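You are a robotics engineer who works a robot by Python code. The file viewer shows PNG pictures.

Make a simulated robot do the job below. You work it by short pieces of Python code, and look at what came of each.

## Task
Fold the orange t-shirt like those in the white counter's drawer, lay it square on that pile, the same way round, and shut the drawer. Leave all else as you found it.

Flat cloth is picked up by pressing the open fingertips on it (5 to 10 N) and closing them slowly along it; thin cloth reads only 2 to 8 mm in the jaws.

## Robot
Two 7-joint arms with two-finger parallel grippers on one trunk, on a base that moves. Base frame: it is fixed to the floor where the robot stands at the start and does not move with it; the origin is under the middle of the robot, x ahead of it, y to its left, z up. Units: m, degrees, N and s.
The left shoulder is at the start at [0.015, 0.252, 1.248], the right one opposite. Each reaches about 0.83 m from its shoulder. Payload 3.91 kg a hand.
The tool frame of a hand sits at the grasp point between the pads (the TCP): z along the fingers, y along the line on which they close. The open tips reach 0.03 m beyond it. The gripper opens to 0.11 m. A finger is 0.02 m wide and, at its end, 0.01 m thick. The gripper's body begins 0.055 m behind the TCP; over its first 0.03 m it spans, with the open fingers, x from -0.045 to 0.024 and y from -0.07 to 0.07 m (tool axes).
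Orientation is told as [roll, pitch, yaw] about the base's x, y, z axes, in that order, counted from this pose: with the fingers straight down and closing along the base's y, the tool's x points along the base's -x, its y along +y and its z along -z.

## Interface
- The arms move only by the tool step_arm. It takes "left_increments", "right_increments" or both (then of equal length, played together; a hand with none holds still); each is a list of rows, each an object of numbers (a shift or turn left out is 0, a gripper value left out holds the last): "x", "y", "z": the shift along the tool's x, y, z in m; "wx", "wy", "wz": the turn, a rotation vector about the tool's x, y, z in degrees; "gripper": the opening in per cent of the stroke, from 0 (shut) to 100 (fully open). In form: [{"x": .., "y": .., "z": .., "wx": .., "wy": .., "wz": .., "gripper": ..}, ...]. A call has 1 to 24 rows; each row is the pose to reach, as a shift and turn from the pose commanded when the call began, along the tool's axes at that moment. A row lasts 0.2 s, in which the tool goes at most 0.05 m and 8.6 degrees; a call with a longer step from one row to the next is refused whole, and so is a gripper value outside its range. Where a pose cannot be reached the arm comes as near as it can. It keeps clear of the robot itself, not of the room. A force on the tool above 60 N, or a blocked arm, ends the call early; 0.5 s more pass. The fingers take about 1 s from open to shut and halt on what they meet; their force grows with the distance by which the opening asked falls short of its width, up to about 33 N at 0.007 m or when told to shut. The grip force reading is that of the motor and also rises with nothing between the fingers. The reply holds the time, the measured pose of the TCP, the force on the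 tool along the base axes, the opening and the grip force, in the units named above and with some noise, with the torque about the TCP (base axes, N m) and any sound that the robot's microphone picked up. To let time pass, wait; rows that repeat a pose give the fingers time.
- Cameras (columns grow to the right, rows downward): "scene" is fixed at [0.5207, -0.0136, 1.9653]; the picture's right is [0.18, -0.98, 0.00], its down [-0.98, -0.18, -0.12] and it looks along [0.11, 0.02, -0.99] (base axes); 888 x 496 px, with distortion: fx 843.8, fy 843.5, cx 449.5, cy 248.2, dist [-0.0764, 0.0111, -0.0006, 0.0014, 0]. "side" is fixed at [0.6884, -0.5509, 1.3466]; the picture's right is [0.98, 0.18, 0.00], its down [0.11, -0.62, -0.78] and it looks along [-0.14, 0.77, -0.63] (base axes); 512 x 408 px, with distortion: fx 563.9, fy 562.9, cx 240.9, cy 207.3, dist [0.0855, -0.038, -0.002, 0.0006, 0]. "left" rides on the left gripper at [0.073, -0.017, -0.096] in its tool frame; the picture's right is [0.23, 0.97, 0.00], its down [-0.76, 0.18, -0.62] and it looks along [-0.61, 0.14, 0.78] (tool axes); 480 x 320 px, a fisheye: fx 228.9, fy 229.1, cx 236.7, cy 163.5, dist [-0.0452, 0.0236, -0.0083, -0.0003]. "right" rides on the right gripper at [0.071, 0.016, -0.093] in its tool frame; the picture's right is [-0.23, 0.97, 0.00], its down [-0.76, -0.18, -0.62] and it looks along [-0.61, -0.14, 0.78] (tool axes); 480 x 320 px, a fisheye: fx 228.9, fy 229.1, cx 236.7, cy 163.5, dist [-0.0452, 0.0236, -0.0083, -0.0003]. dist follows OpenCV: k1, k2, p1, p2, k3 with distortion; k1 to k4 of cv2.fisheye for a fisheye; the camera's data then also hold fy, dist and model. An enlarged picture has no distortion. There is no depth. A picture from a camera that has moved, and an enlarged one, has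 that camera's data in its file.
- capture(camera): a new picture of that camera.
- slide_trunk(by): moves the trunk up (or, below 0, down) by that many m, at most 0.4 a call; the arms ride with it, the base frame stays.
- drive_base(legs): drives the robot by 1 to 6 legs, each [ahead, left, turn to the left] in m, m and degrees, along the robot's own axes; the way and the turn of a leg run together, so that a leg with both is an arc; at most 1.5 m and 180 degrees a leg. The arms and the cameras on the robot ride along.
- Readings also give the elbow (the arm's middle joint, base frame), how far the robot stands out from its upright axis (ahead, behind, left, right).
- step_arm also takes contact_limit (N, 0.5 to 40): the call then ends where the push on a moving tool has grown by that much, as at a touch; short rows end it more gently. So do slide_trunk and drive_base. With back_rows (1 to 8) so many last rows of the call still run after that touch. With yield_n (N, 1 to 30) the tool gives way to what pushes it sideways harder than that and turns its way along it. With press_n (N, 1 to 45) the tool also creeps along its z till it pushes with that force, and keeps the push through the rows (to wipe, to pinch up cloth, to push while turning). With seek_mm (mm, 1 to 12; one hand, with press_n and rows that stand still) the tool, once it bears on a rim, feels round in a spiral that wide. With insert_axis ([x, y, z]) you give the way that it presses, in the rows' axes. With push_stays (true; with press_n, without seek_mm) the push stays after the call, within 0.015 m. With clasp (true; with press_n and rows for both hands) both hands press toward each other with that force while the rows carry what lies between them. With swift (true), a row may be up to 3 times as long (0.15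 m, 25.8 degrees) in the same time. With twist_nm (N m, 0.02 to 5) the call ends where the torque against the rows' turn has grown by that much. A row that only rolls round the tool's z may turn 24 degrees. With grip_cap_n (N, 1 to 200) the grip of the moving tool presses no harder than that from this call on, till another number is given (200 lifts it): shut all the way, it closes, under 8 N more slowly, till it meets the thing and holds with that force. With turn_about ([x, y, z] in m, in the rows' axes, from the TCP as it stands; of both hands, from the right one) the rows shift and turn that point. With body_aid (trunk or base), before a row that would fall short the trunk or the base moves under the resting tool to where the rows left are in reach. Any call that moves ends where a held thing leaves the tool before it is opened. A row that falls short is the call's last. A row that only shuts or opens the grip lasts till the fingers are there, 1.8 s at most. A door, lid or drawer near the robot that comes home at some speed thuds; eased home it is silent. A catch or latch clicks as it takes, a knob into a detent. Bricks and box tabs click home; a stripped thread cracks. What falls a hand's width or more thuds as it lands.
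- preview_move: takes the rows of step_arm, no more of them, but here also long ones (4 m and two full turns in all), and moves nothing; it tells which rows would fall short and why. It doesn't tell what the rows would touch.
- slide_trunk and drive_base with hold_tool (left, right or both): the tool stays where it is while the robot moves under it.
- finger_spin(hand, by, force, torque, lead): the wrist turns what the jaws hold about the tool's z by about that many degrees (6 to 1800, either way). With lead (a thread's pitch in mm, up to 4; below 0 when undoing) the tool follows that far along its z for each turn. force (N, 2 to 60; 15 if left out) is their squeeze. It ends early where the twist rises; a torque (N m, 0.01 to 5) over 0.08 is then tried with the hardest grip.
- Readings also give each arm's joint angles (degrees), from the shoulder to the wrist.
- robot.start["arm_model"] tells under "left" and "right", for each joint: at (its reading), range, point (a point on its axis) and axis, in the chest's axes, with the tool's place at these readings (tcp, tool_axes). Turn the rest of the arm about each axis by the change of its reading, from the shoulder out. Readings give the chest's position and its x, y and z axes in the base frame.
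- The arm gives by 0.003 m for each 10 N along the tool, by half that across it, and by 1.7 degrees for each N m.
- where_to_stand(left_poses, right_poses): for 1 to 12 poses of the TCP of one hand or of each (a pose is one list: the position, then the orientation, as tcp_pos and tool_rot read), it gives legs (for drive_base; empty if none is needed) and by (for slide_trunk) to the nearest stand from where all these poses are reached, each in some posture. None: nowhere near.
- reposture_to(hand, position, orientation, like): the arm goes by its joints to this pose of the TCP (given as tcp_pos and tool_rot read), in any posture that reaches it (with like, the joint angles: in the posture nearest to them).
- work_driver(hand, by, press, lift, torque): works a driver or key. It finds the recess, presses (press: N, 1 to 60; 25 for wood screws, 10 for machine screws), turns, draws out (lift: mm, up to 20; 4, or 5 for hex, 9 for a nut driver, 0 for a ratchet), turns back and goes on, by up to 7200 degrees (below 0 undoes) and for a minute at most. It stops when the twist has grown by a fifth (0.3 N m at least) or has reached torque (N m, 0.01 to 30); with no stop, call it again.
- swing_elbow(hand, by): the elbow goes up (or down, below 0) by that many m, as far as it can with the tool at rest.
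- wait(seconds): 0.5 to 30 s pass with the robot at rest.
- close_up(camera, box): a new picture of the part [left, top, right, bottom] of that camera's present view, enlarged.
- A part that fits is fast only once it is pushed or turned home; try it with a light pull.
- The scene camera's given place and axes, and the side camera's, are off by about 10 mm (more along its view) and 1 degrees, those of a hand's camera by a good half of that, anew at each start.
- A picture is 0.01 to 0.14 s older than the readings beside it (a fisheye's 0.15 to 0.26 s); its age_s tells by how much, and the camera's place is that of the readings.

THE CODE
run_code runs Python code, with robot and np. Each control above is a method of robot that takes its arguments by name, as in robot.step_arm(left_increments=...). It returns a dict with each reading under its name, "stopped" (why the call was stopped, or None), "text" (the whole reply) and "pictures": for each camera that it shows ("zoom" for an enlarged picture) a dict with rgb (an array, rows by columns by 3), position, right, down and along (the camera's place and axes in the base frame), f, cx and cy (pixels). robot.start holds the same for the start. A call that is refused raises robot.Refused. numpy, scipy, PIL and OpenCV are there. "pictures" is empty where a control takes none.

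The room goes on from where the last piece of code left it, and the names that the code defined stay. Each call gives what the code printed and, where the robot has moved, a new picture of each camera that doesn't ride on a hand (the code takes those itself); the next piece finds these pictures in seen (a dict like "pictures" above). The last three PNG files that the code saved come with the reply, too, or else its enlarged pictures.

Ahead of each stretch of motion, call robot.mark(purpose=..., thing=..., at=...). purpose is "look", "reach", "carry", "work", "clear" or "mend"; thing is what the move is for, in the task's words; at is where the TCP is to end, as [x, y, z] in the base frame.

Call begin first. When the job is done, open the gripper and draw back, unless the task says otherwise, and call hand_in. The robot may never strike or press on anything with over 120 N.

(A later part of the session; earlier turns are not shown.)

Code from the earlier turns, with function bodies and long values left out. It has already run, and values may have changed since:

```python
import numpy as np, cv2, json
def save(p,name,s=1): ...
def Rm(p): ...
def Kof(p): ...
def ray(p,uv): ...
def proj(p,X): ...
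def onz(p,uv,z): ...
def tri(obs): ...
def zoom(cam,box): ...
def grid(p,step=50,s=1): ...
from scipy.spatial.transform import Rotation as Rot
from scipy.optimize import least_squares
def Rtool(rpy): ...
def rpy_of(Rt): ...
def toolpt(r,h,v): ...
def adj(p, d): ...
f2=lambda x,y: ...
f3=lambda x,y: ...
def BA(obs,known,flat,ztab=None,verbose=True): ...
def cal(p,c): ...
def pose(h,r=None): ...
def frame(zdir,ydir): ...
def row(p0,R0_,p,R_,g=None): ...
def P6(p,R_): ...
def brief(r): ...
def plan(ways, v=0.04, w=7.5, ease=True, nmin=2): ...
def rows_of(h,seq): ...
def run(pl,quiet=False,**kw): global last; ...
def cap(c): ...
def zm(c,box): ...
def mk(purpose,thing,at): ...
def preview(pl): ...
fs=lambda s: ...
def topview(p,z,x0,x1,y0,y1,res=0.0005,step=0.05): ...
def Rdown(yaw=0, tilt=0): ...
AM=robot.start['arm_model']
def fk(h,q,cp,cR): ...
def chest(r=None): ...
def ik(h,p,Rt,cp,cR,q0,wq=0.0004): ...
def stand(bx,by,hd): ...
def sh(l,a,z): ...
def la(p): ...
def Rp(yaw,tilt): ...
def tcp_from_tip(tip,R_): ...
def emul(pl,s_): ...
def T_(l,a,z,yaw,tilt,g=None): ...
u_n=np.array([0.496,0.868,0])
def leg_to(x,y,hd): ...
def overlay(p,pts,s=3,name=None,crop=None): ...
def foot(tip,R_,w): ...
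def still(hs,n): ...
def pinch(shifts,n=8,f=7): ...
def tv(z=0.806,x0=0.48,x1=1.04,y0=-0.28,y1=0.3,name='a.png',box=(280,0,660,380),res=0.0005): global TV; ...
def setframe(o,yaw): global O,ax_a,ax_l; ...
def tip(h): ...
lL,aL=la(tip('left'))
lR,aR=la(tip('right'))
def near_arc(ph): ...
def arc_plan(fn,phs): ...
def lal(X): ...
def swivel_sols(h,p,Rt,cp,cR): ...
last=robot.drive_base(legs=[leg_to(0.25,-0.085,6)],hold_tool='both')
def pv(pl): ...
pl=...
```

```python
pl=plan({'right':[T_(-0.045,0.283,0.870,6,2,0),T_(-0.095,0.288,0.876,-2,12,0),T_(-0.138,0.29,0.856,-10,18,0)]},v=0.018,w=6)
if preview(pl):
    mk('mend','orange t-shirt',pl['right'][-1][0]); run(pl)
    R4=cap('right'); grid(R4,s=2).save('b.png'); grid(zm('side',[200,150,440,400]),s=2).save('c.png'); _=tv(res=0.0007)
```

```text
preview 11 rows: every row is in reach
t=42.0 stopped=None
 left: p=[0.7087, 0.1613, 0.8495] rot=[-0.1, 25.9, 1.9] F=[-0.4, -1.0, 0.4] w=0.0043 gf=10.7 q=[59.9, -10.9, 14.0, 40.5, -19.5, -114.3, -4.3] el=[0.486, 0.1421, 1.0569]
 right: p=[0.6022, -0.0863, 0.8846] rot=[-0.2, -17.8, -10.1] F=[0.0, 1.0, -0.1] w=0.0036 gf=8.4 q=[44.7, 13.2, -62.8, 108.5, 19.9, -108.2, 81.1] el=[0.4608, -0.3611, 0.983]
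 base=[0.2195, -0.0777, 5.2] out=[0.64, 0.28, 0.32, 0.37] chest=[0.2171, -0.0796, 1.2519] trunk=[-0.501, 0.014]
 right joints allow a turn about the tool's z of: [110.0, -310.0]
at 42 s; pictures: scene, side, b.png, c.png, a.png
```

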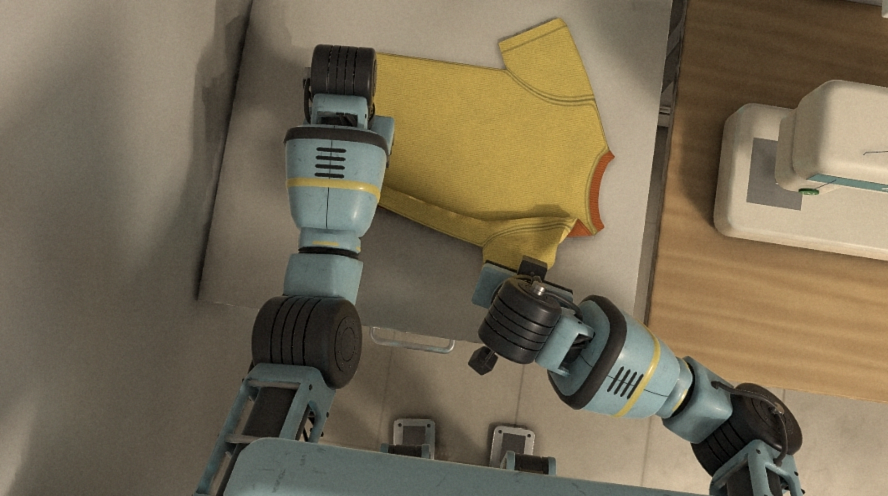

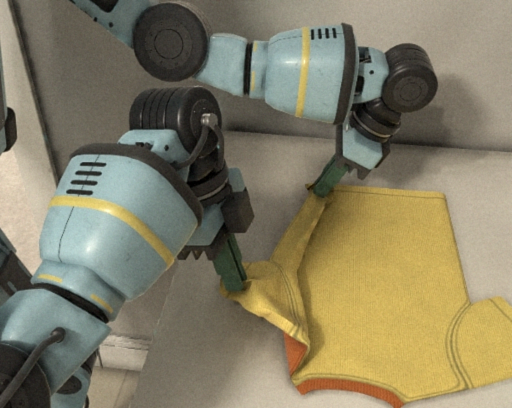

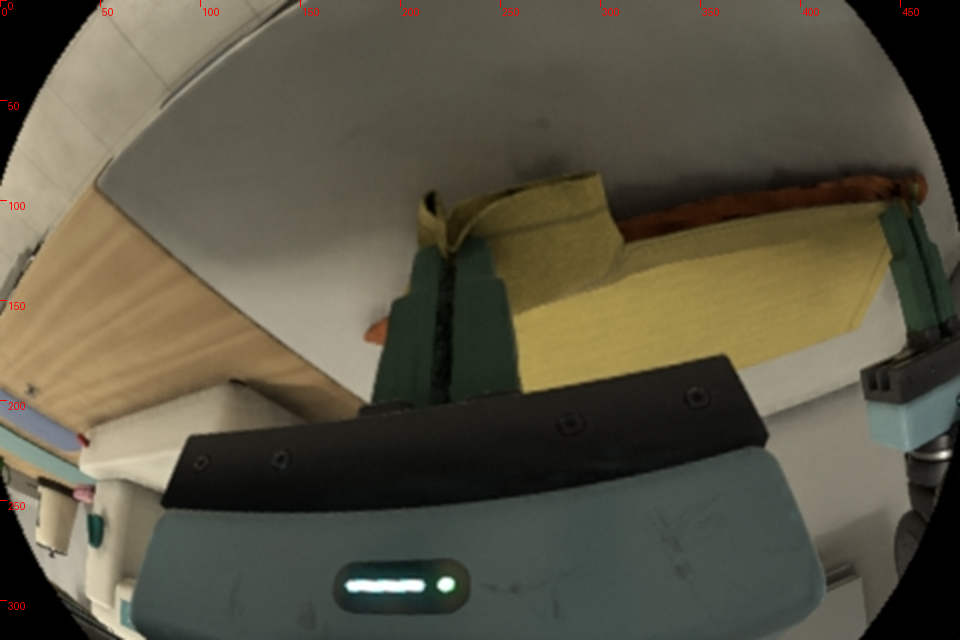

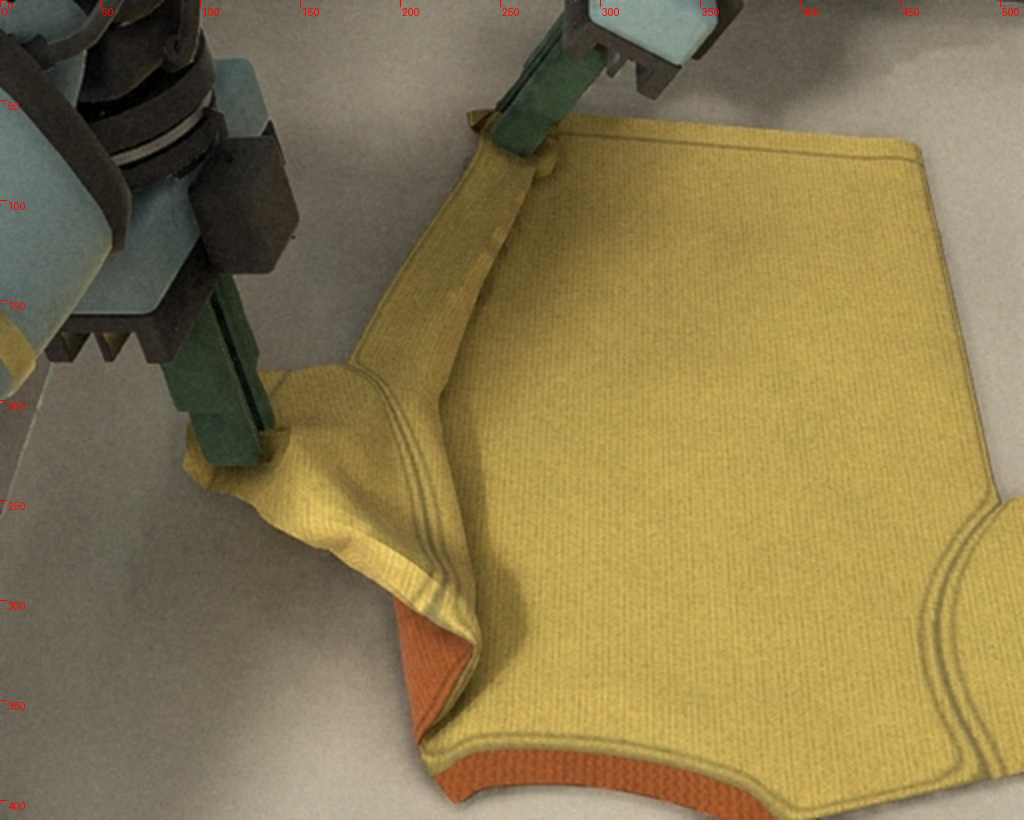

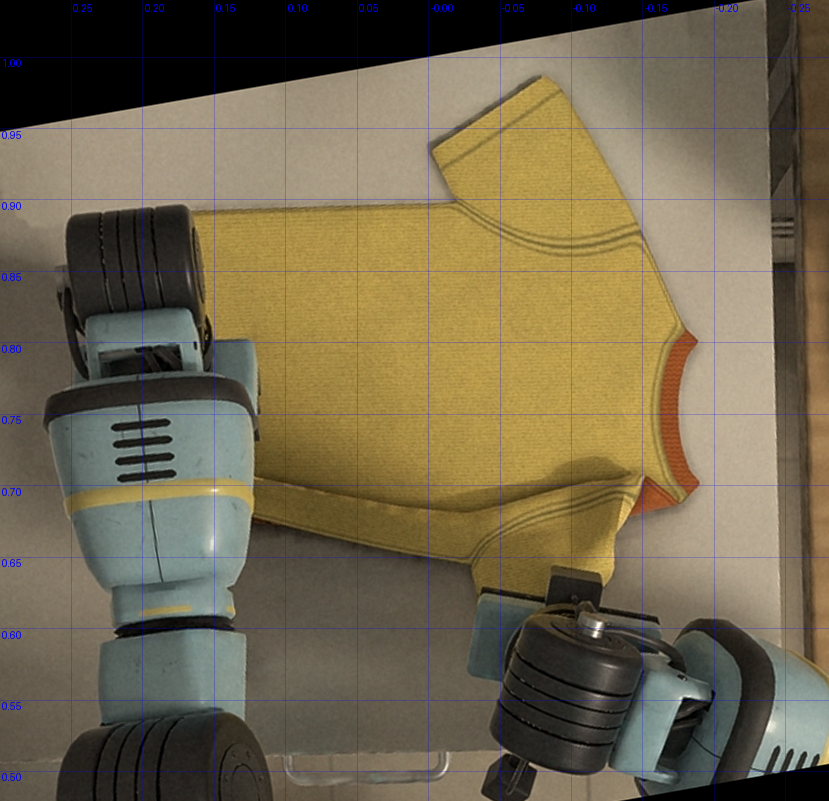

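```python
Lh=(np.array([0.6075,0.1584,0.8385]),Rp(2,12),0); Rh_=(np.array([0.5505,-0.0724,0.838]),Rp(-29.5,18),0)
pl=plan({'left':[T_(-0.056,aL,0.828,2,-6,0),T_(-0.09,aL,0.83,2,7,0),Lh],'right':[T_(-0.15,0.287,0.85,-15,18,0),T_(-0.17,0.282,0.835,-22,18,0),Rh_]},v=0.014,w=6)
if preview(pl):
    mk('mend','orange t-shirt',Lh[0]); run(pl)
    grid(zm('side',[140,150,400,400]),s=2).save('c.png')
for yaw in (60,):
    for tl in (0,4,8):
        print(tl,pv(plan({'right':[(np.array([0.565,-0.072,0.86]),Rp(10,14),None),(np.array([0.565,-0.072,0.835]),Rot.from_rotvec(-np.radians(tl)*u_n).as_matrix()@Rp(yaw,0),None)]})),
          '|',pv(plan({'left':[(np.array([0.615,0.175,0.855]),Rot.from_euler('y',-10,degrees=True).as_matrix()@Rp(-45,0),None),(np.array([0.615,0.18,0.835]),Rot.from_euler('y',-tl,degrees=True).as_matrix()@Rp(-88,0),None)]})))
```

```text
preview 11 rows: every row is in reach
t=46.5 stopped=stopped in row 4 (left hand): the arm was blocked (forearm on something outside); the commanded pose is now the measured one
 left: p=[0.7011, 0.1587, 0.8551] rot=[0.2, 14.7, 1.8] F=[-0.5, -0.8, 0.2] w=0.0043 gf=10.6 q=[63.5, 20.4, -58.2, 64.0, 59.6, -100.9, 31.5] el=[0.4699, 0.289, 1.0669]
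 right: p=[0.5978, -0.0849, 0.8817] rot=[-0.1, -18.1, -12.7] F=[-0.3, 0.9, -0.2] w=0.0032 gf=8.3 q=[44.7, 12.7, -63.7, 108.4, 19.0, -109.0, 84.2] el=[0.4597, -0.3568, 0.9811]
 base=[0.2195, -0.0778, 5.2] out=[0.6, 0.28, 0.42, 0.37] chest=[0.2176, -0.0806, 1.2511] trunk=[-0.5, 0.014]
 left joints allow a turn about the tool's z of: [200.0, -160.0] | right joints allow a turn about the tool's z of: [110.0, -310.0] | the left forearm leant on something, up to 32 N | stops so far: 1 | stopped in row 4 (left hand): the arm was blocked (forearm on something outside); the commanded pose is now the measured one
0 ok | ok
4 ok | ok
8 ok | ok
at 47 s; pictures: scene, side, c.png
```

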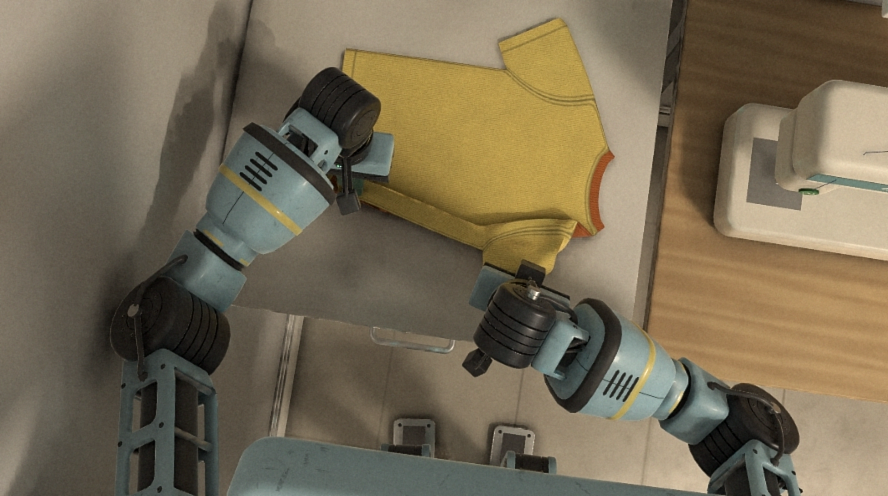

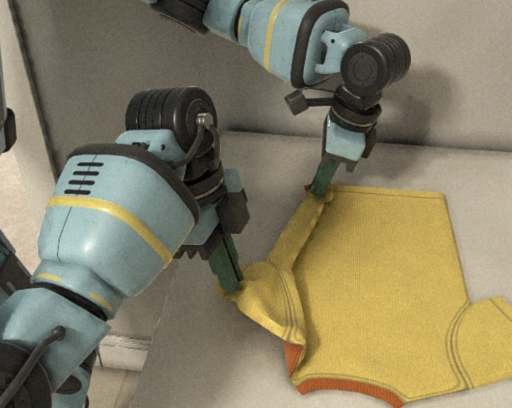

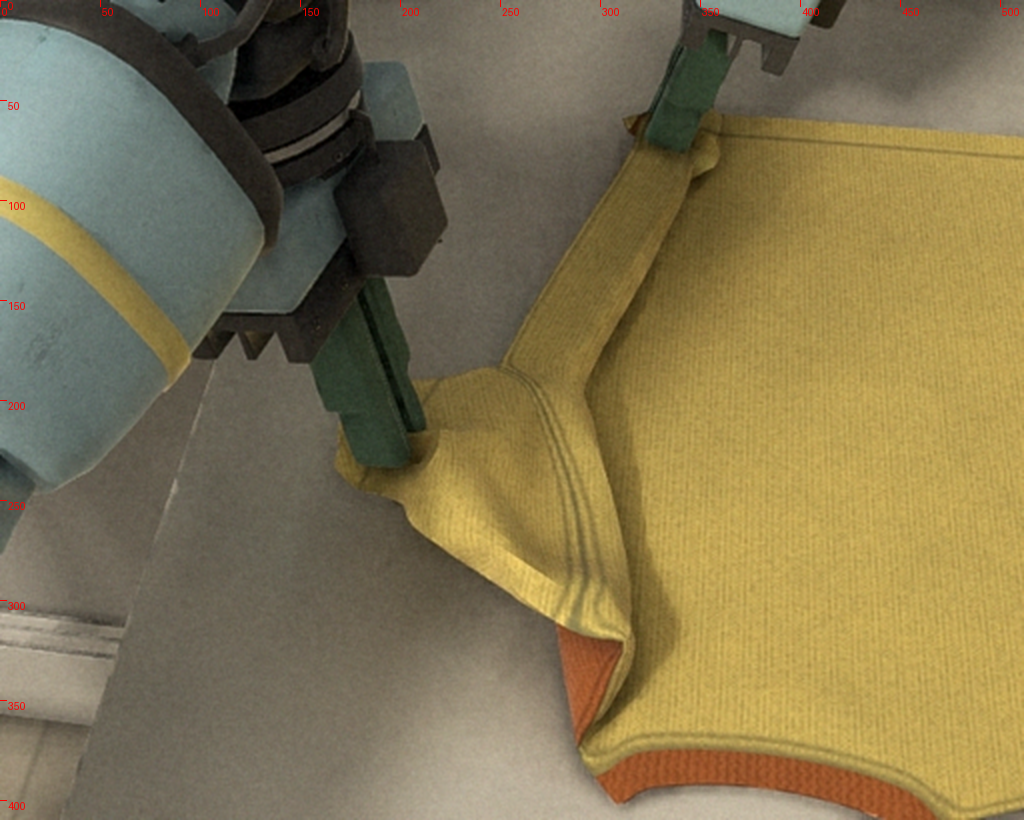

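```python
mk('mend','left elbow off the wall',pose('left')[0])
last=robot.swing_elbow(hand='left',by=-0.08); brief(last)
def follow(pl,verbose=False):
    out={}
    for h,s in pl.items():
        q=np.array(last[h+'_joint angles'],float); rec=[]
        for p,R_,g in s:
            q,e,er,pts=ik(h,np.array(p),R_,*chest(),q); rec.append(np.r_[q,pts[3],e,er])
        rec=np.array(rec); out[h]=rec
        print(h,'q6',rec[:,5].round(0).astype(int).tolist(),'\n   elbow y',rec[:,8].round(2).tolist(),'z min',rec[:,9].min().round(2),'q4 min',rec[:,3].min().round(0),'err',rec[:,10].max().round(4),'end q',rec[-1,:7].round(0))
    return out
print(lal([tip('left'),tip('right')]),tip('left'))
pl=plan({'left':[T_(-0.052,aL,0.824,2,2,0),T_(-0.09,aL,0.826,2,14,0),Lh],'right':[T_(-0.15,0.287,0.85,-15,18,0),T_(-0.17,0.282,0.835,-22,18,0),Rh_]},v=0.014,w=6)
_=follow(pl); preview(pl)
```

```text
t=48.5 stopped=None
 left: p=[0.7018, 0.1596, 0.8548] rot=[0.2, 14.9, 1.8] F=[0.1, -0.6, 0.3] w=0.0043 gf=10.8 q=[50.8, 5.0, -21.2, 63.6, 21.0, -114.9, 14.3] el=[0.4479, 0.2129, 1.0121]
 right: p=[0.598, -0.0837, 0.8819] rot=[-0.1, -18.1, -12.7] F=[-0.2, 0.8, -0.3] w=0.0032 gf=8.5 q=[44.7, 12.7, -63.7, 108.4, 19.0, -109.0, 84.2] el=[0.4597, -0.3568, 0.9811]
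 base=[0.2195, -0.0777, 5.2] out=[0.6, 0.28, 0.34, 0.36] chest=[0.2177, -0.0793, 1.2515] trunk=[-0.5, 0.014]
 left hand out of reach, approached as far as the arm can: row 1 | the left forearm leant on something, up to 10 N | stops so far: 1
[[-0.049, 0.044], [-0.142, 0.287]] [0.6941 0.1595 0.8258]
left q6 [-114, -111, -109, -106, -105, -103, -101, -102, -102, -102, -102] 
   elbow y [0.22, 0.22, 0.23, 0.23, 0.24, 0.24, 0.25, 0.25, 0.25, 0.25, 0.25] z min 0.93 q4 min 67.0 err 0.0 end q [  20.   15.  -21.  110.   14. -102.   22.]
right q6 [-109, -109, -110, -110, -111, -111, -112, -112, -112, -112, -111] 
   elbow y [-0.36, -0.36, -0.36, -0.35, -0.35, -0.35, -0.34, -0.34, -0.34, -0.34, -0.33] z min 0.95 q4 min 105.0 err 0.0 end q [  37.    8.  -66.  105.   10. -111.  101.]
preview 11 rows: every row is in reach
at 49 s; pictures: scene, side
```

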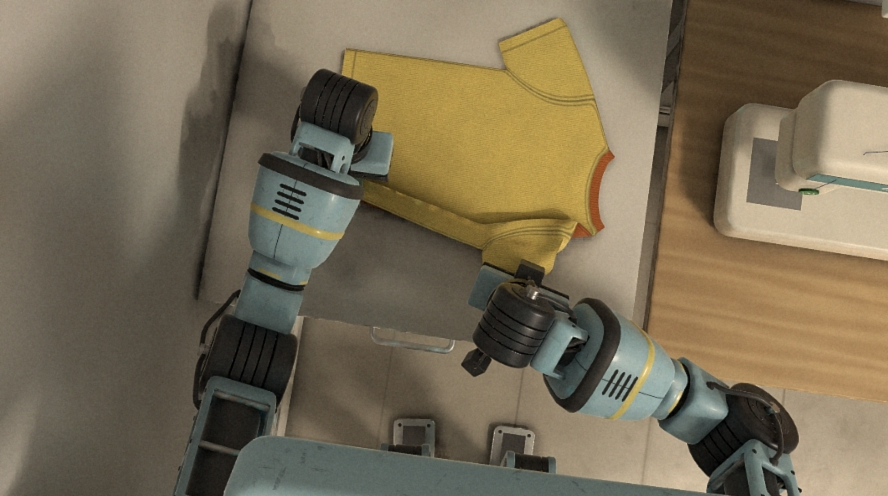

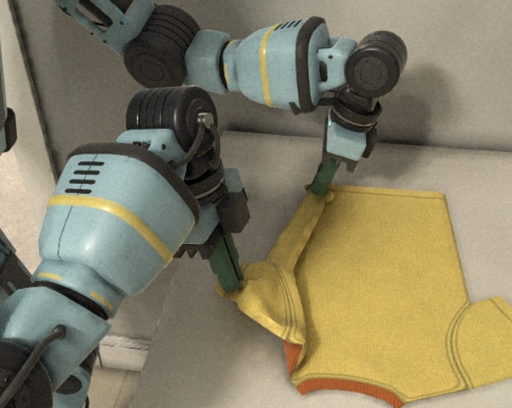

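```python
pl=plan({'left':[T_(-0.056,aL,0.823,2,14,0)],'right':[T_(-0.16,0.285,0.842,-18,19,0)]},v=0.014,w=6)
_=follow(pl)
mk('mend','orange t-shirt',Lh[0]); run(pl)
if not last['stopped'] and last['left_elbow'][1]<0.245:
    pl=plan({'left':[T_(-0.09,aL,0.824,2,15,0),Lh],'right':[T_(-0.178,0.28,0.825,-25,19,0),Rh_]},v=0.012,w=6)
    fo=follow(pl)
    if fo['left'][:,8].max()<0.255 and preview(pl):
        run(pl)
        grid(zm('side',[140,150,400,400]),s=2).save('c.png')
```

```text
left q6 [-114, -112, -109, -105, -101, -98] 
   elbow y [0.22, 0.22, 0.23, 0.24, 0.24, 0.24] z min 0.95 q4 min 68.0 err 0.0 end q [ 31.  12. -21.  97.  14. -98.  19.]
right q6 [-109, -109, -110, -110, -110, -110] 
   elbow y [-0.36, -0.36, -0.35, -0.35, -0.35, -0.35] z min 0.97 q4 min 108.0 err 0.0 end q [  42.   11.  -65.  109.   15. -110.   90.]
t=50.1 stopped=None
 left: p=[0.679, 0.1606, 0.853] rot=[0.1, -14.1, 2.1] F=[-0.3, -0.9, 0.1] w=0.0043 gf=10.5 q=[31.0, 11.9, -21.2, 97.2, 14.1, -98.4, 19.5] el=[0.349, 0.2441, 0.95]
 right: p=[0.5801, -0.0816, 0.8705] rot=[0.0, -18.6, -17.8] F=[0.0, 0.9, -0.3] w=0.0032 gf=8.6 q=[41.9, 11.5, -64.7, 108.8, 15.3, -110.5, 89.5] el=[0.446, -0.3518, 0.9709]
 base=[0.2195, -0.0777, 5.2] out=[0.5, 0.28, 0.38, 0.36] chest=[0.2178, -0.0794, 1.2515] trunk=[-0.5, 0.014]
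 left joints allow a turn about the tool's z of: [230.0, -80.0] | right joints allow a turn about the tool's z of: [100.0, -320.0] | stops so far: 1
left q6 [-99, -99, -99, -100, -101, -101, -101, -101] 
   elbow y [0.25, 0.25, 0.25, 0.25, 0.25, 0.25, 0.25, 0.25] z min 0.93 q4 min 99.0 err 0.0 end q [  20.   15.  -21.  110.   14. -101.   22.]
right q6 [-111, -111, -111, -112, -112, -112, -111, -111] 
   elbow y [-0.35, -0.35, -0.34, -0.34, -0.34, -0.34, -0.33, -0.33] z min 0.95 q4 min 105.0 err 0.0 end q [  36.    8.  -66.  105.    9. -111.  100.]
preview 8 rows: every row is in reach
t=52.4 stopped=None
 left: p=[0.6082, 0.1586, 0.8384] rot=[-0.2, -12.3, 2.2] F=[0.5, -0.4, 0.2] w=0.0043 gf=10.3 q=[20.3, 14.7, -20.8, 109.6, 13.8, -101.2, 21.9] el=[0.29, 0.2551, 0.9321]
 right: p=[0.5509, -0.0725, 0.8378] rot=[0.0, -18.4, -29.5] F=[-0.3, 0.4, 0.1] w=0.0032 gf=8.9 q=[36.2, 7.9, -65.5, 105.1, 8.8, -111.5, 100.0] el=[0.4159, -0.333, 0.9519]
 base=[0.2195, -0.0777, 5.2] out=[0.44, 0.28, 0.39, 0.34] chest=[0.2177, -0.0794, 1.2515] trunk=[-0.5, 0.014]
 left joints allow a turn about the tool's z of: [240.0, -70.0] | right joints allow a turn about the tool's z of: [80.0, -330.0] | stops so far: 1
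at 52 s; pictures: scene, side, c.png
```

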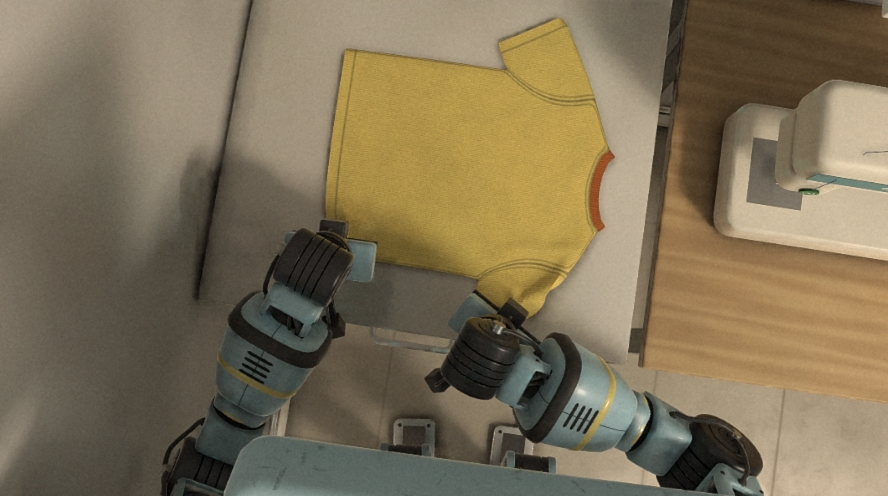

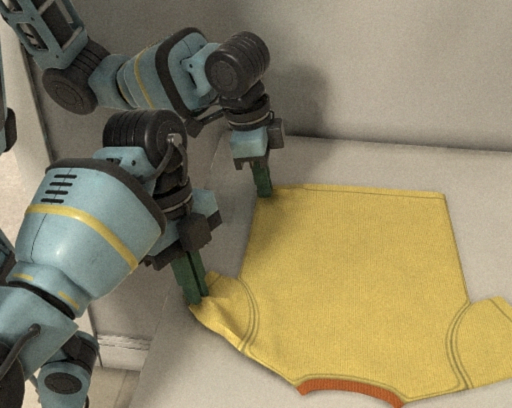

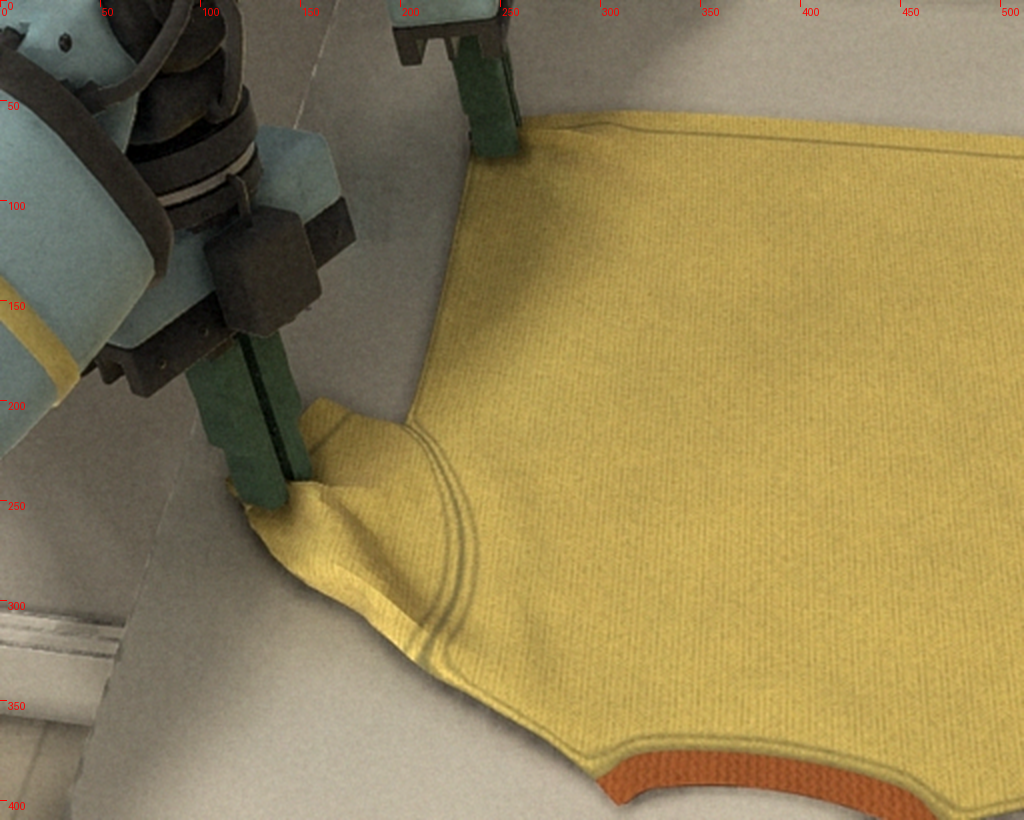

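```python
pl={}
for h,s in {'left':0.011,'right':-0.010}.items():
    p,R_=pose(h); pl[h]=[(p,R_,0)]*2+[(p+R_[:,1]*s*(i+1)/6,R_,30*(i+1)/6) for i in range(6)]+[(p+R_[:,1]*s,R_,30)]
mk('mend','orange t-shirt',pl['left'][-1][0]); run(pl,press_n=4)
last=robot.swing_elbow(hand='left',by=-0.03); brief(last)
grid(cap('left'),s=2).save('a.png'); grid(cap('right'),s=2).save('b.png'); grid(zm('side',[140,150,400,400]),s=2).save('c.png')
```

```text
t=54.6 stopped=None
 left: p=[0.6085, 0.1689, 0.8358] rot=[0.2, -12.1, 2.0] F=[0.1, -1.3, 3.3] w=0.0328 gf=0.0 q=[20.2, 15.6, -20.0, 109.0, 14.5, -100.7, 21.0] el=[0.2881, 0.26, 0.934]
 right: p=[0.5467, -0.0817, 0.8361] rot=[0.2, -18.4, -29.5] F=[1.1, 1.0, 4.9] w=0.0328 gf=0.1 q=[35.2, 9.5, -65.4, 107.0, 8.5, -111.3, 100.0] el=[0.412, -0.3429, 0.9497]
 base=[0.2195, -0.0777, 5.2] out=[0.44, 0.28, 0.4, 0.35] chest=[0.2174, -0.0795, 1.2515] trunk=[-0.5, 0.014]
 left joints allow a turn about the tool's z of: [240.0, -70.0] | right joints allow a turn about the tool's z of: [70.0, -330.0] | stops so far: 1
t=55.4 stopped=None
 left: p=[0.6088, 0.1692, 0.8359] rot=[0.1, -12.1, 2.0] F=[-0.2, -0.6, 2.5] w=0.0328 gf=0.1 q=[18.5, 10.7, -15.4, 109.1, 9.9, -101.8, 15.3] el=[0.2831, 0.234, 0.9262]
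 right: p=[0.5466, -0.0816, 0.8361] rot=[0.2, -18.4, -29.5] F=[0.1, 0.5, 4.0] w=0.0328 gf=0.0 q=[35.2, 9.5, -65.5, 107.0, 8.5, -111.4, 100.0] el=[0.412, -0.3429, 0.9497]
 base=[0.2195, -0.0777, 5.2] out=[0.44, 0.28, 0.37, 0.35] chest=[0.2175, -0.0793, 1.2515] trunk=[-0.5, 0.014]
 left hand out of reach, approached as far as the arm can: row 1 | stops so far: 1
at 55 s; pictures: scene, side, a.png, b.png, c.png
```

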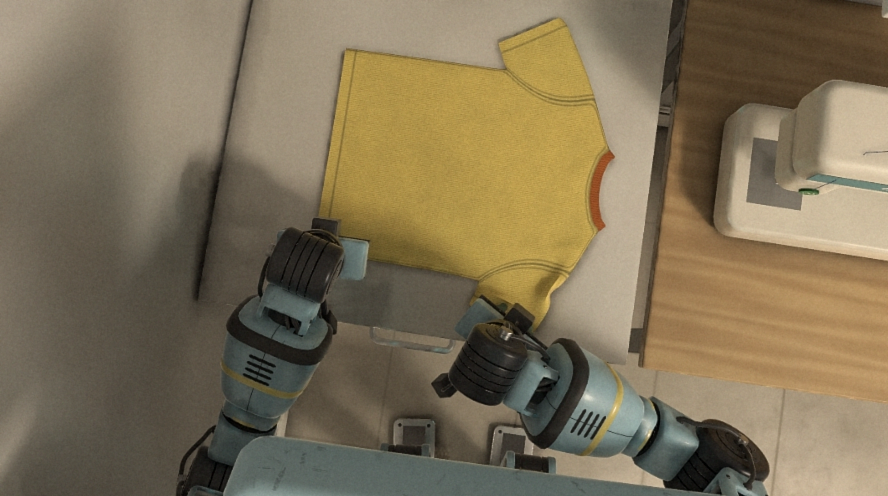

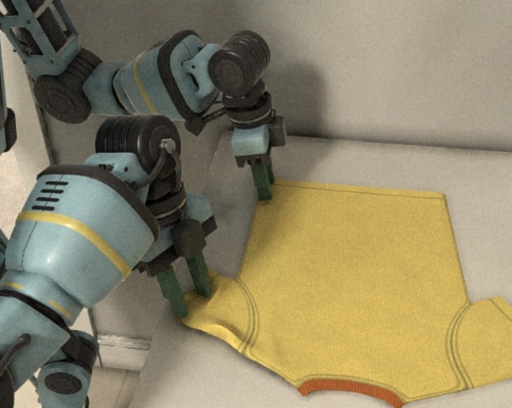

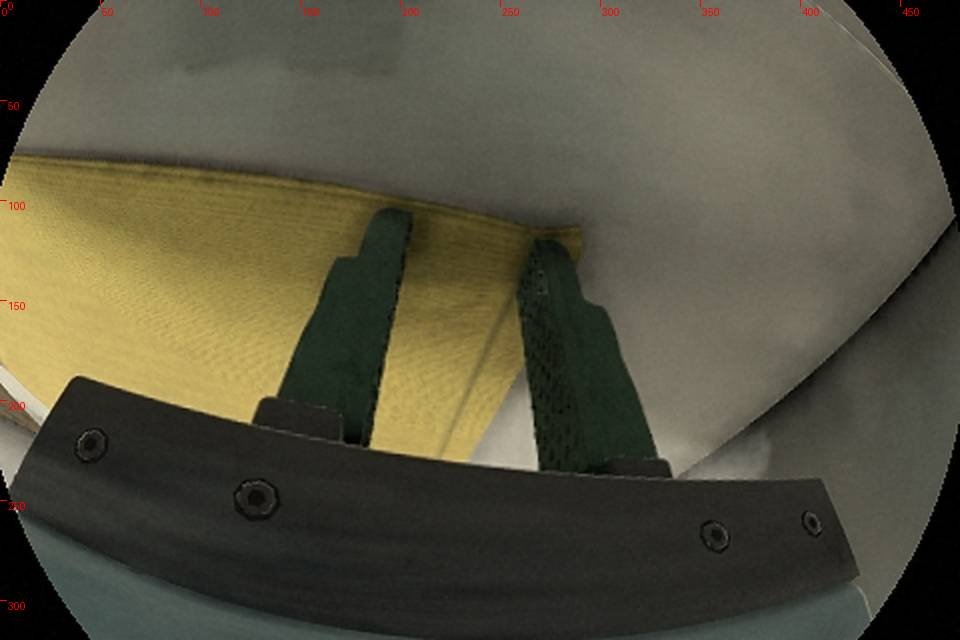

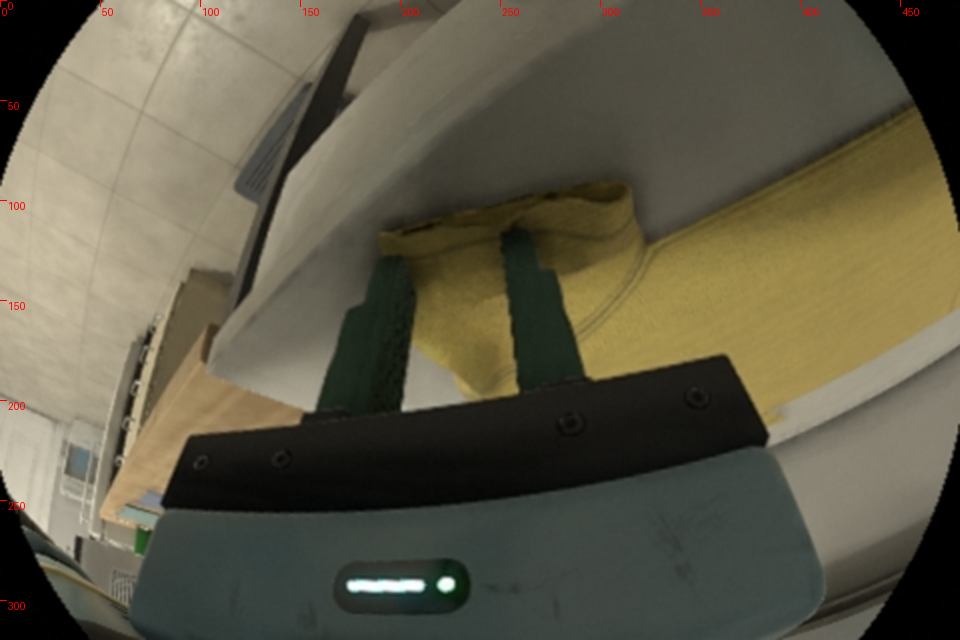

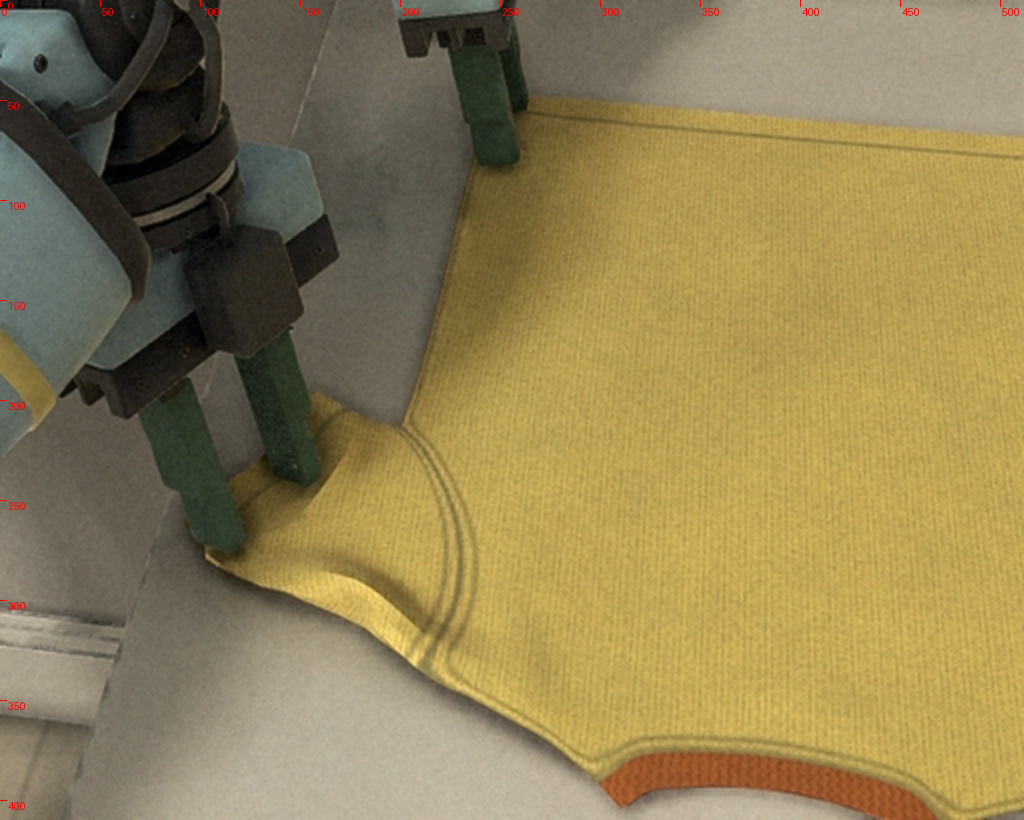

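```python
L5=cap('left');R5=cap('right')
print('hem corner, edge',lal(onz(L5,[f2(582,227),f2(470,213),f2(300,179),f2(30,156)],0.806)))
cuff=onz(R5,[f2(380,234),f2(628,186),f2(650,247)],0.807); print('cuff',cuff,lal(cuff))
def Rx_(closing_yaw,lean=0,pitch=0):
    # closing axis (tool y) at yaw+90; lean about the closing axis; pitch about base y (forward +)
    return Rot.from_euler('y',-pitch,degrees=True).as_matrix()@Rp(closing_yaw,lean)
def TT(tipxyz,R_,g=None): return (tcp_from_tip(tipxyz,R_),R_,g)
edge_l=la(onz(L5,f2(530,222),0.806))[0]; print(edge_l)
uu=cuff[1]-cuff[0]; uu[2]=0; cl=np.linalg.norm(uu); uu/=cl; ww=np.array([uu[1],-uu[0],0]); yawR=np.degrees(np.arctan2(-ww[1],-ww[0]))-90; yawR%=360; print(cl,uu,yawR)
cRt=cuff[0]*[1,1,0]+0.042*uu+0.027*ww; print(cRt,la(cRt))
OPN=31.
pl=plan({'left':[TT(sh(-0.133,0.03,0.821),Rx_(-5,0,14),OPN),TT(sh(-0.128,0.022,0.823),Rx_(-60,0,10),OPN),TT(sh(edge_l+0.023,0.017,0.815),Rx_(-88.5,0,2),OPN)],
 'right':[TT(tip('right')*[1,1,0]+[0,0,0.826],Rp(-22,20),OPN+2),TT(cRt+[-0.003,-0.004,0.83],Rp(30,17),OPN+2),TT(cRt+[0,0,0.818],Rp(yawR,10),OPN+2)]},v=0.012,w=7.5)
fo=follow(pl); preview(pl)
```

```text
hem corner, edge [[-0.146, 0.005], [-0.142, 0.034], [-0.143, 0.08], [-0.145, 0.192]]
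cuff [[ 0.5257 -0.0926  0.807 ]
 [ 0.5645 -0.0237  0.807 ]
 [ 0.5964 -0.03    0.807 ]] [[-0.224, 0.292], [-0.183, 0.224], [-0.152, 0.231]]
-0.14343470551680274
0.07907101120970256 [0.4905 0.8714 0.    ] 60.627001243949536
[ 0.5698 -0.0692  0.    ] (-0.17911681779758457, 0.2696337768287853)
left q6 [-102, -102, -102, -102, -102, -102, -101, -101, -101, -100, -101, -101, -101, -102, -102] 
   elbow y [0.24, 0.25, 0.26, 0.27, 0.28, 0.29, 0.3, 0.3, 0.31, 0.32, 0.32, 0.33, 0.33, 0.33, 0.33] z min 0.93 q4 min 101.0 err 0.0 end q [  35.   29.  -36.  101.   37. -102.  -56.]
right q6 [-112, -112, -111, -108, -106, -103, -100, -98, -95, -92, -91, -89, -88, -87, -87] 
   elbow y [-0.34, -0.35, -0.36, -0.37, -0.37, -0.38, -0.39, -0.4, -0.4, -0.41, -0.41, -0.41, -0.41, -0.41, -0.41] z min 0.95 q4 min 108.0 err 0.0 end q [ 55.  22. -77. 108.  44. -87.  23.]
preview 15 rows: every row is in reach
at 55 s; pictures: scene, side
```

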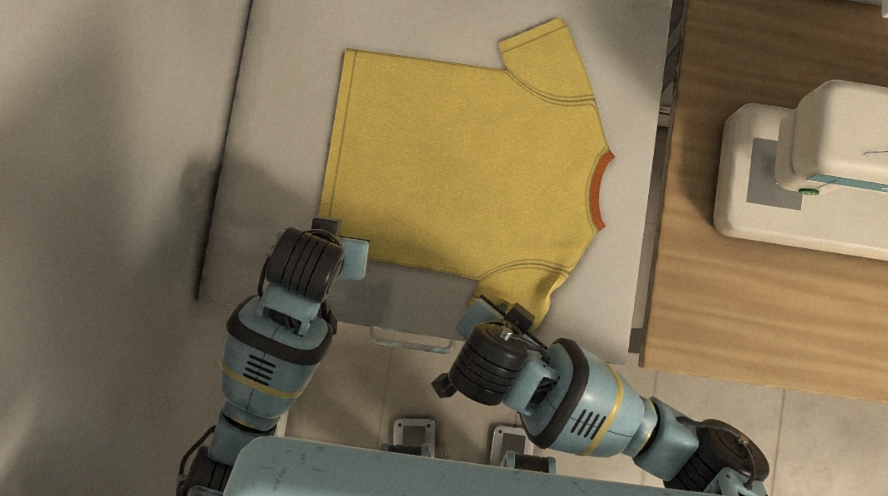

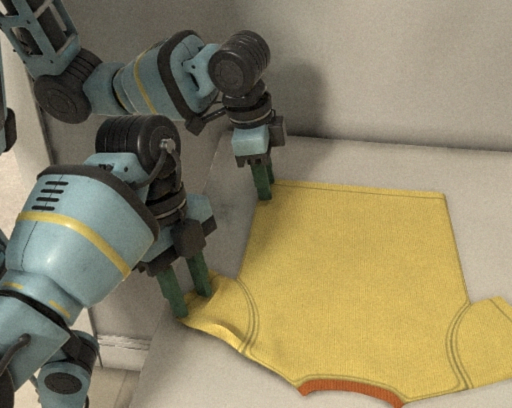

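```python
def ik_el(h,p,Rt,ey_,q0=None,c=None):
    cp,cR=c or chest(); rg=np.array(AM[h]['range']); q0=np.clip(np.array(q0 if q0 is not None else last[h+'_joint angles'],float),rg[:,0]+.1,rg[:,1]-.1)
    def res(q):
        pp,RR,pts=fk(h,q,cp,cR); return np.r_[(pp-p)*10,Rot.from_matrix(RR@Rt.T).as_rotvec()*2,(pts[3][1]-ey_)*1.0,(q-q0)*1e-5]
    s=least_squares(res,q0,bounds=(rg[:,0],rg[:,1])); pp,RR,pts=fk(h,s.x,cp,cR)
    return s.x,np.linalg.norm(pp-p),pts[3]
def jpath(h,q1):
    q0=np.array(last[h+'_joint angles']); o=[]
    for f in np.linspace(0,1,7):
        p,R_,pts=fk(h,q0+(q1-q0)*f,*chest()); o.append(np.r_[p+0.03*R_[:,2],pts[3]])
    print(np.array(o).round(3))
upL=TT(sh(-0.128,0.028,0.826),Rx_(2,0,12),OPN)
pl=plan({'left':[TT(sh(-0.129,0.031,0.822),Rx_(2,0,12),OPN),TT(sh(-0.1285,0.03,0.825),Rx_(2,0,12),OPN),upL],
 'right':[TT(tip('right')*[1,1,0]+[0,0,0.826],Rp(-22,20),OPN+2),TT(cRt+[-0.003,-0.004,0.832],Rp(30,17),OPN+2),TT(cRt+[0,0,0.822],Rp(yawR,10),OPN+2)]},v=0.012,w=7.5)
fo=follow(pl)
if fo['left'][:,8].max()<0.25 and preview(pl):
    mk('reach','orange t-shirt',pl['right'][-1][0]); run(pl)
    tgtL=TT(sh(edge_l+0.022,0.02,0.826),Rx_(-88.5,0,6))
    qL,e,el=ik_el('left',tgtL[0],tgtL[1],0.20); print(qL.round(1),e,el); jpath('left',qL)
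```

```text
left q6 [-103, -105, -105, -105, -105, -105, -105, -105, -105, -105, -105, -105, -105, -105] 
   elbow y [0.23, 0.23, 0.23, 0.24, 0.24, 0.24, 0.24, 0.24, 0.24, 0.24, 0.24, 0.24, 0.24, 0.24] z min 0.93 q4 min 110.0 err 0.0 end q [  20.   11.  -14.  111.   11. -105.   15.]
right q6 [-112, -112, -110, -108, -105, -102, -99, -96, -93, -91, -90, -89, -88, -87] 
   elbow y [-0.34, -0.35, -0.36, -0.37, -0.38, -0.39, -0.39, -0.4, -0.41, -0.41, -0.41, -0.41, -0.41, -0.41] z min 0.95 q4 min 108.0 err 0.0 end q [ 55.  22. -77. 108.  44. -87.  23.]
preview 14 rows: every row is in reach
t=58.5 stopped=None
 left: p=[0.6079, 0.1738, 0.8537] rot=[-0.3, -12.1, 2.1] F=[0.3, 0.2, 0.0] w=0.0328 gf=0.0 q=[19.3, 11.0, -14.3, 111.5, 11.2, -104.9, 15.1] el=[0.2871, 0.237, 0.9279]
 right: p=[0.5671, -0.0741, 0.8502] rot=[0.0, -9.8, 60.5] F=[0.2, 0.3, -0.3] w=0.0356 gf=0.0 q=[55.1, 22.2, -77.1, 108.2, 44.5, -87.1, 23.4] el=[0.4971, -0.406, 1.0251]
 base=[0.2195, -0.0777, 5.2] out=[0.44, 0.28, 0.37, 0.41] chest=[0.2176, -0.0794, 1.2516] trunk=[-0.5, 0.014]
 left joints allow a turn about the tool's z of: [230.0, -50.0] | right joints allow a turn about the tool's z of: [190.0, -240.0] | stops so far: 1
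[  22.9    3.7   -7.7  105.8    5.5 -111.5  -84.4] 2.1238650393590694e-08 [0.3121 0.2    0.9296]
[[0.614 0.174 0.825 0.287 0.236 0.928]
 [0.616 0.176 0.825 0.291 0.23  0.928]
 [0.618 0.178 0.826 0.296 0.224 0.928]
 [0.619 0.18  0.826 0.3   0.218 0.928]
 [0.62  0.181 0.826 0.304 0.212 0.928]
 [0.621 0.182 0.826 0.308 0.206 0.929]
 [0.621 0.182 0.826 0.312 0.2   0.93 ]]
at 59 s; pictures: scene, side
```

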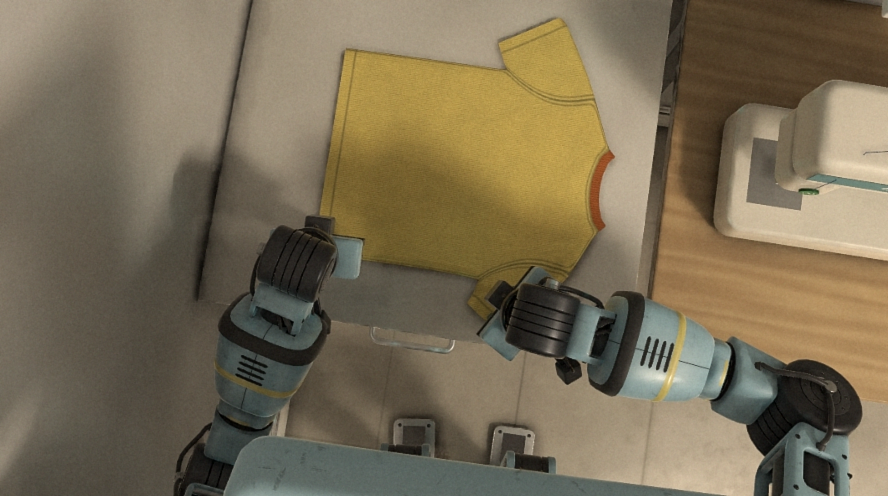

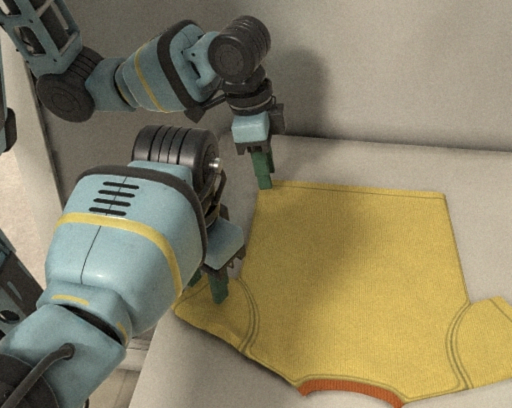

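```python
mk('reach','orange t-shirt',tgtL[0])
last=robot.reposture_to(hand='left',position=[float(v) for v in tgtL[0]],orientation=[float(v) for v in rpy_of(tgtL[1])],like=[float(v) for v in qL]); brief(last)
L5=cap('left');R5=cap('right')
overlay(L5,foot(sh(edge_l+0.023,0.019,0),Rx_(-88.5),.033),name='a.png'); overlay(R5,foot(cRt,Rp(yawR,10),.0355),name='b.png')
```

```text
t=61.4 stopped=None
 left: p=[0.6176, 0.1821, 0.8559] rot=[6.0, -0.1, -88.7] F=[-0.1, -0.2, 0.1] w=0.0328 gf=0.1 q=[23.1, 5.6, -9.3, 105.9, 7.6, -111.3, -82.5] el=[0.3123, 0.21, 0.931]
 right: p=[0.5671, -0.0741, 0.8503] rot=[0.0, -9.8, 60.4] F=[-0.2, 0.1, 0.2] w=0.0356 gf=0.1 q=[55.1, 22.2, -77.1, 108.2, 44.5, -87.1, 23.5] el=[0.4971, -0.406, 1.0251]
 base=[0.2195, -0.0777, 5.2] out=[0.47, 0.28, 0.34, 0.41] chest=[0.2176, -0.0794, 1.2516] trunk=[-0.5, 0.014]
 stops so far: 1
at 61 s; pictures: scene, side, a.png, b.png
```

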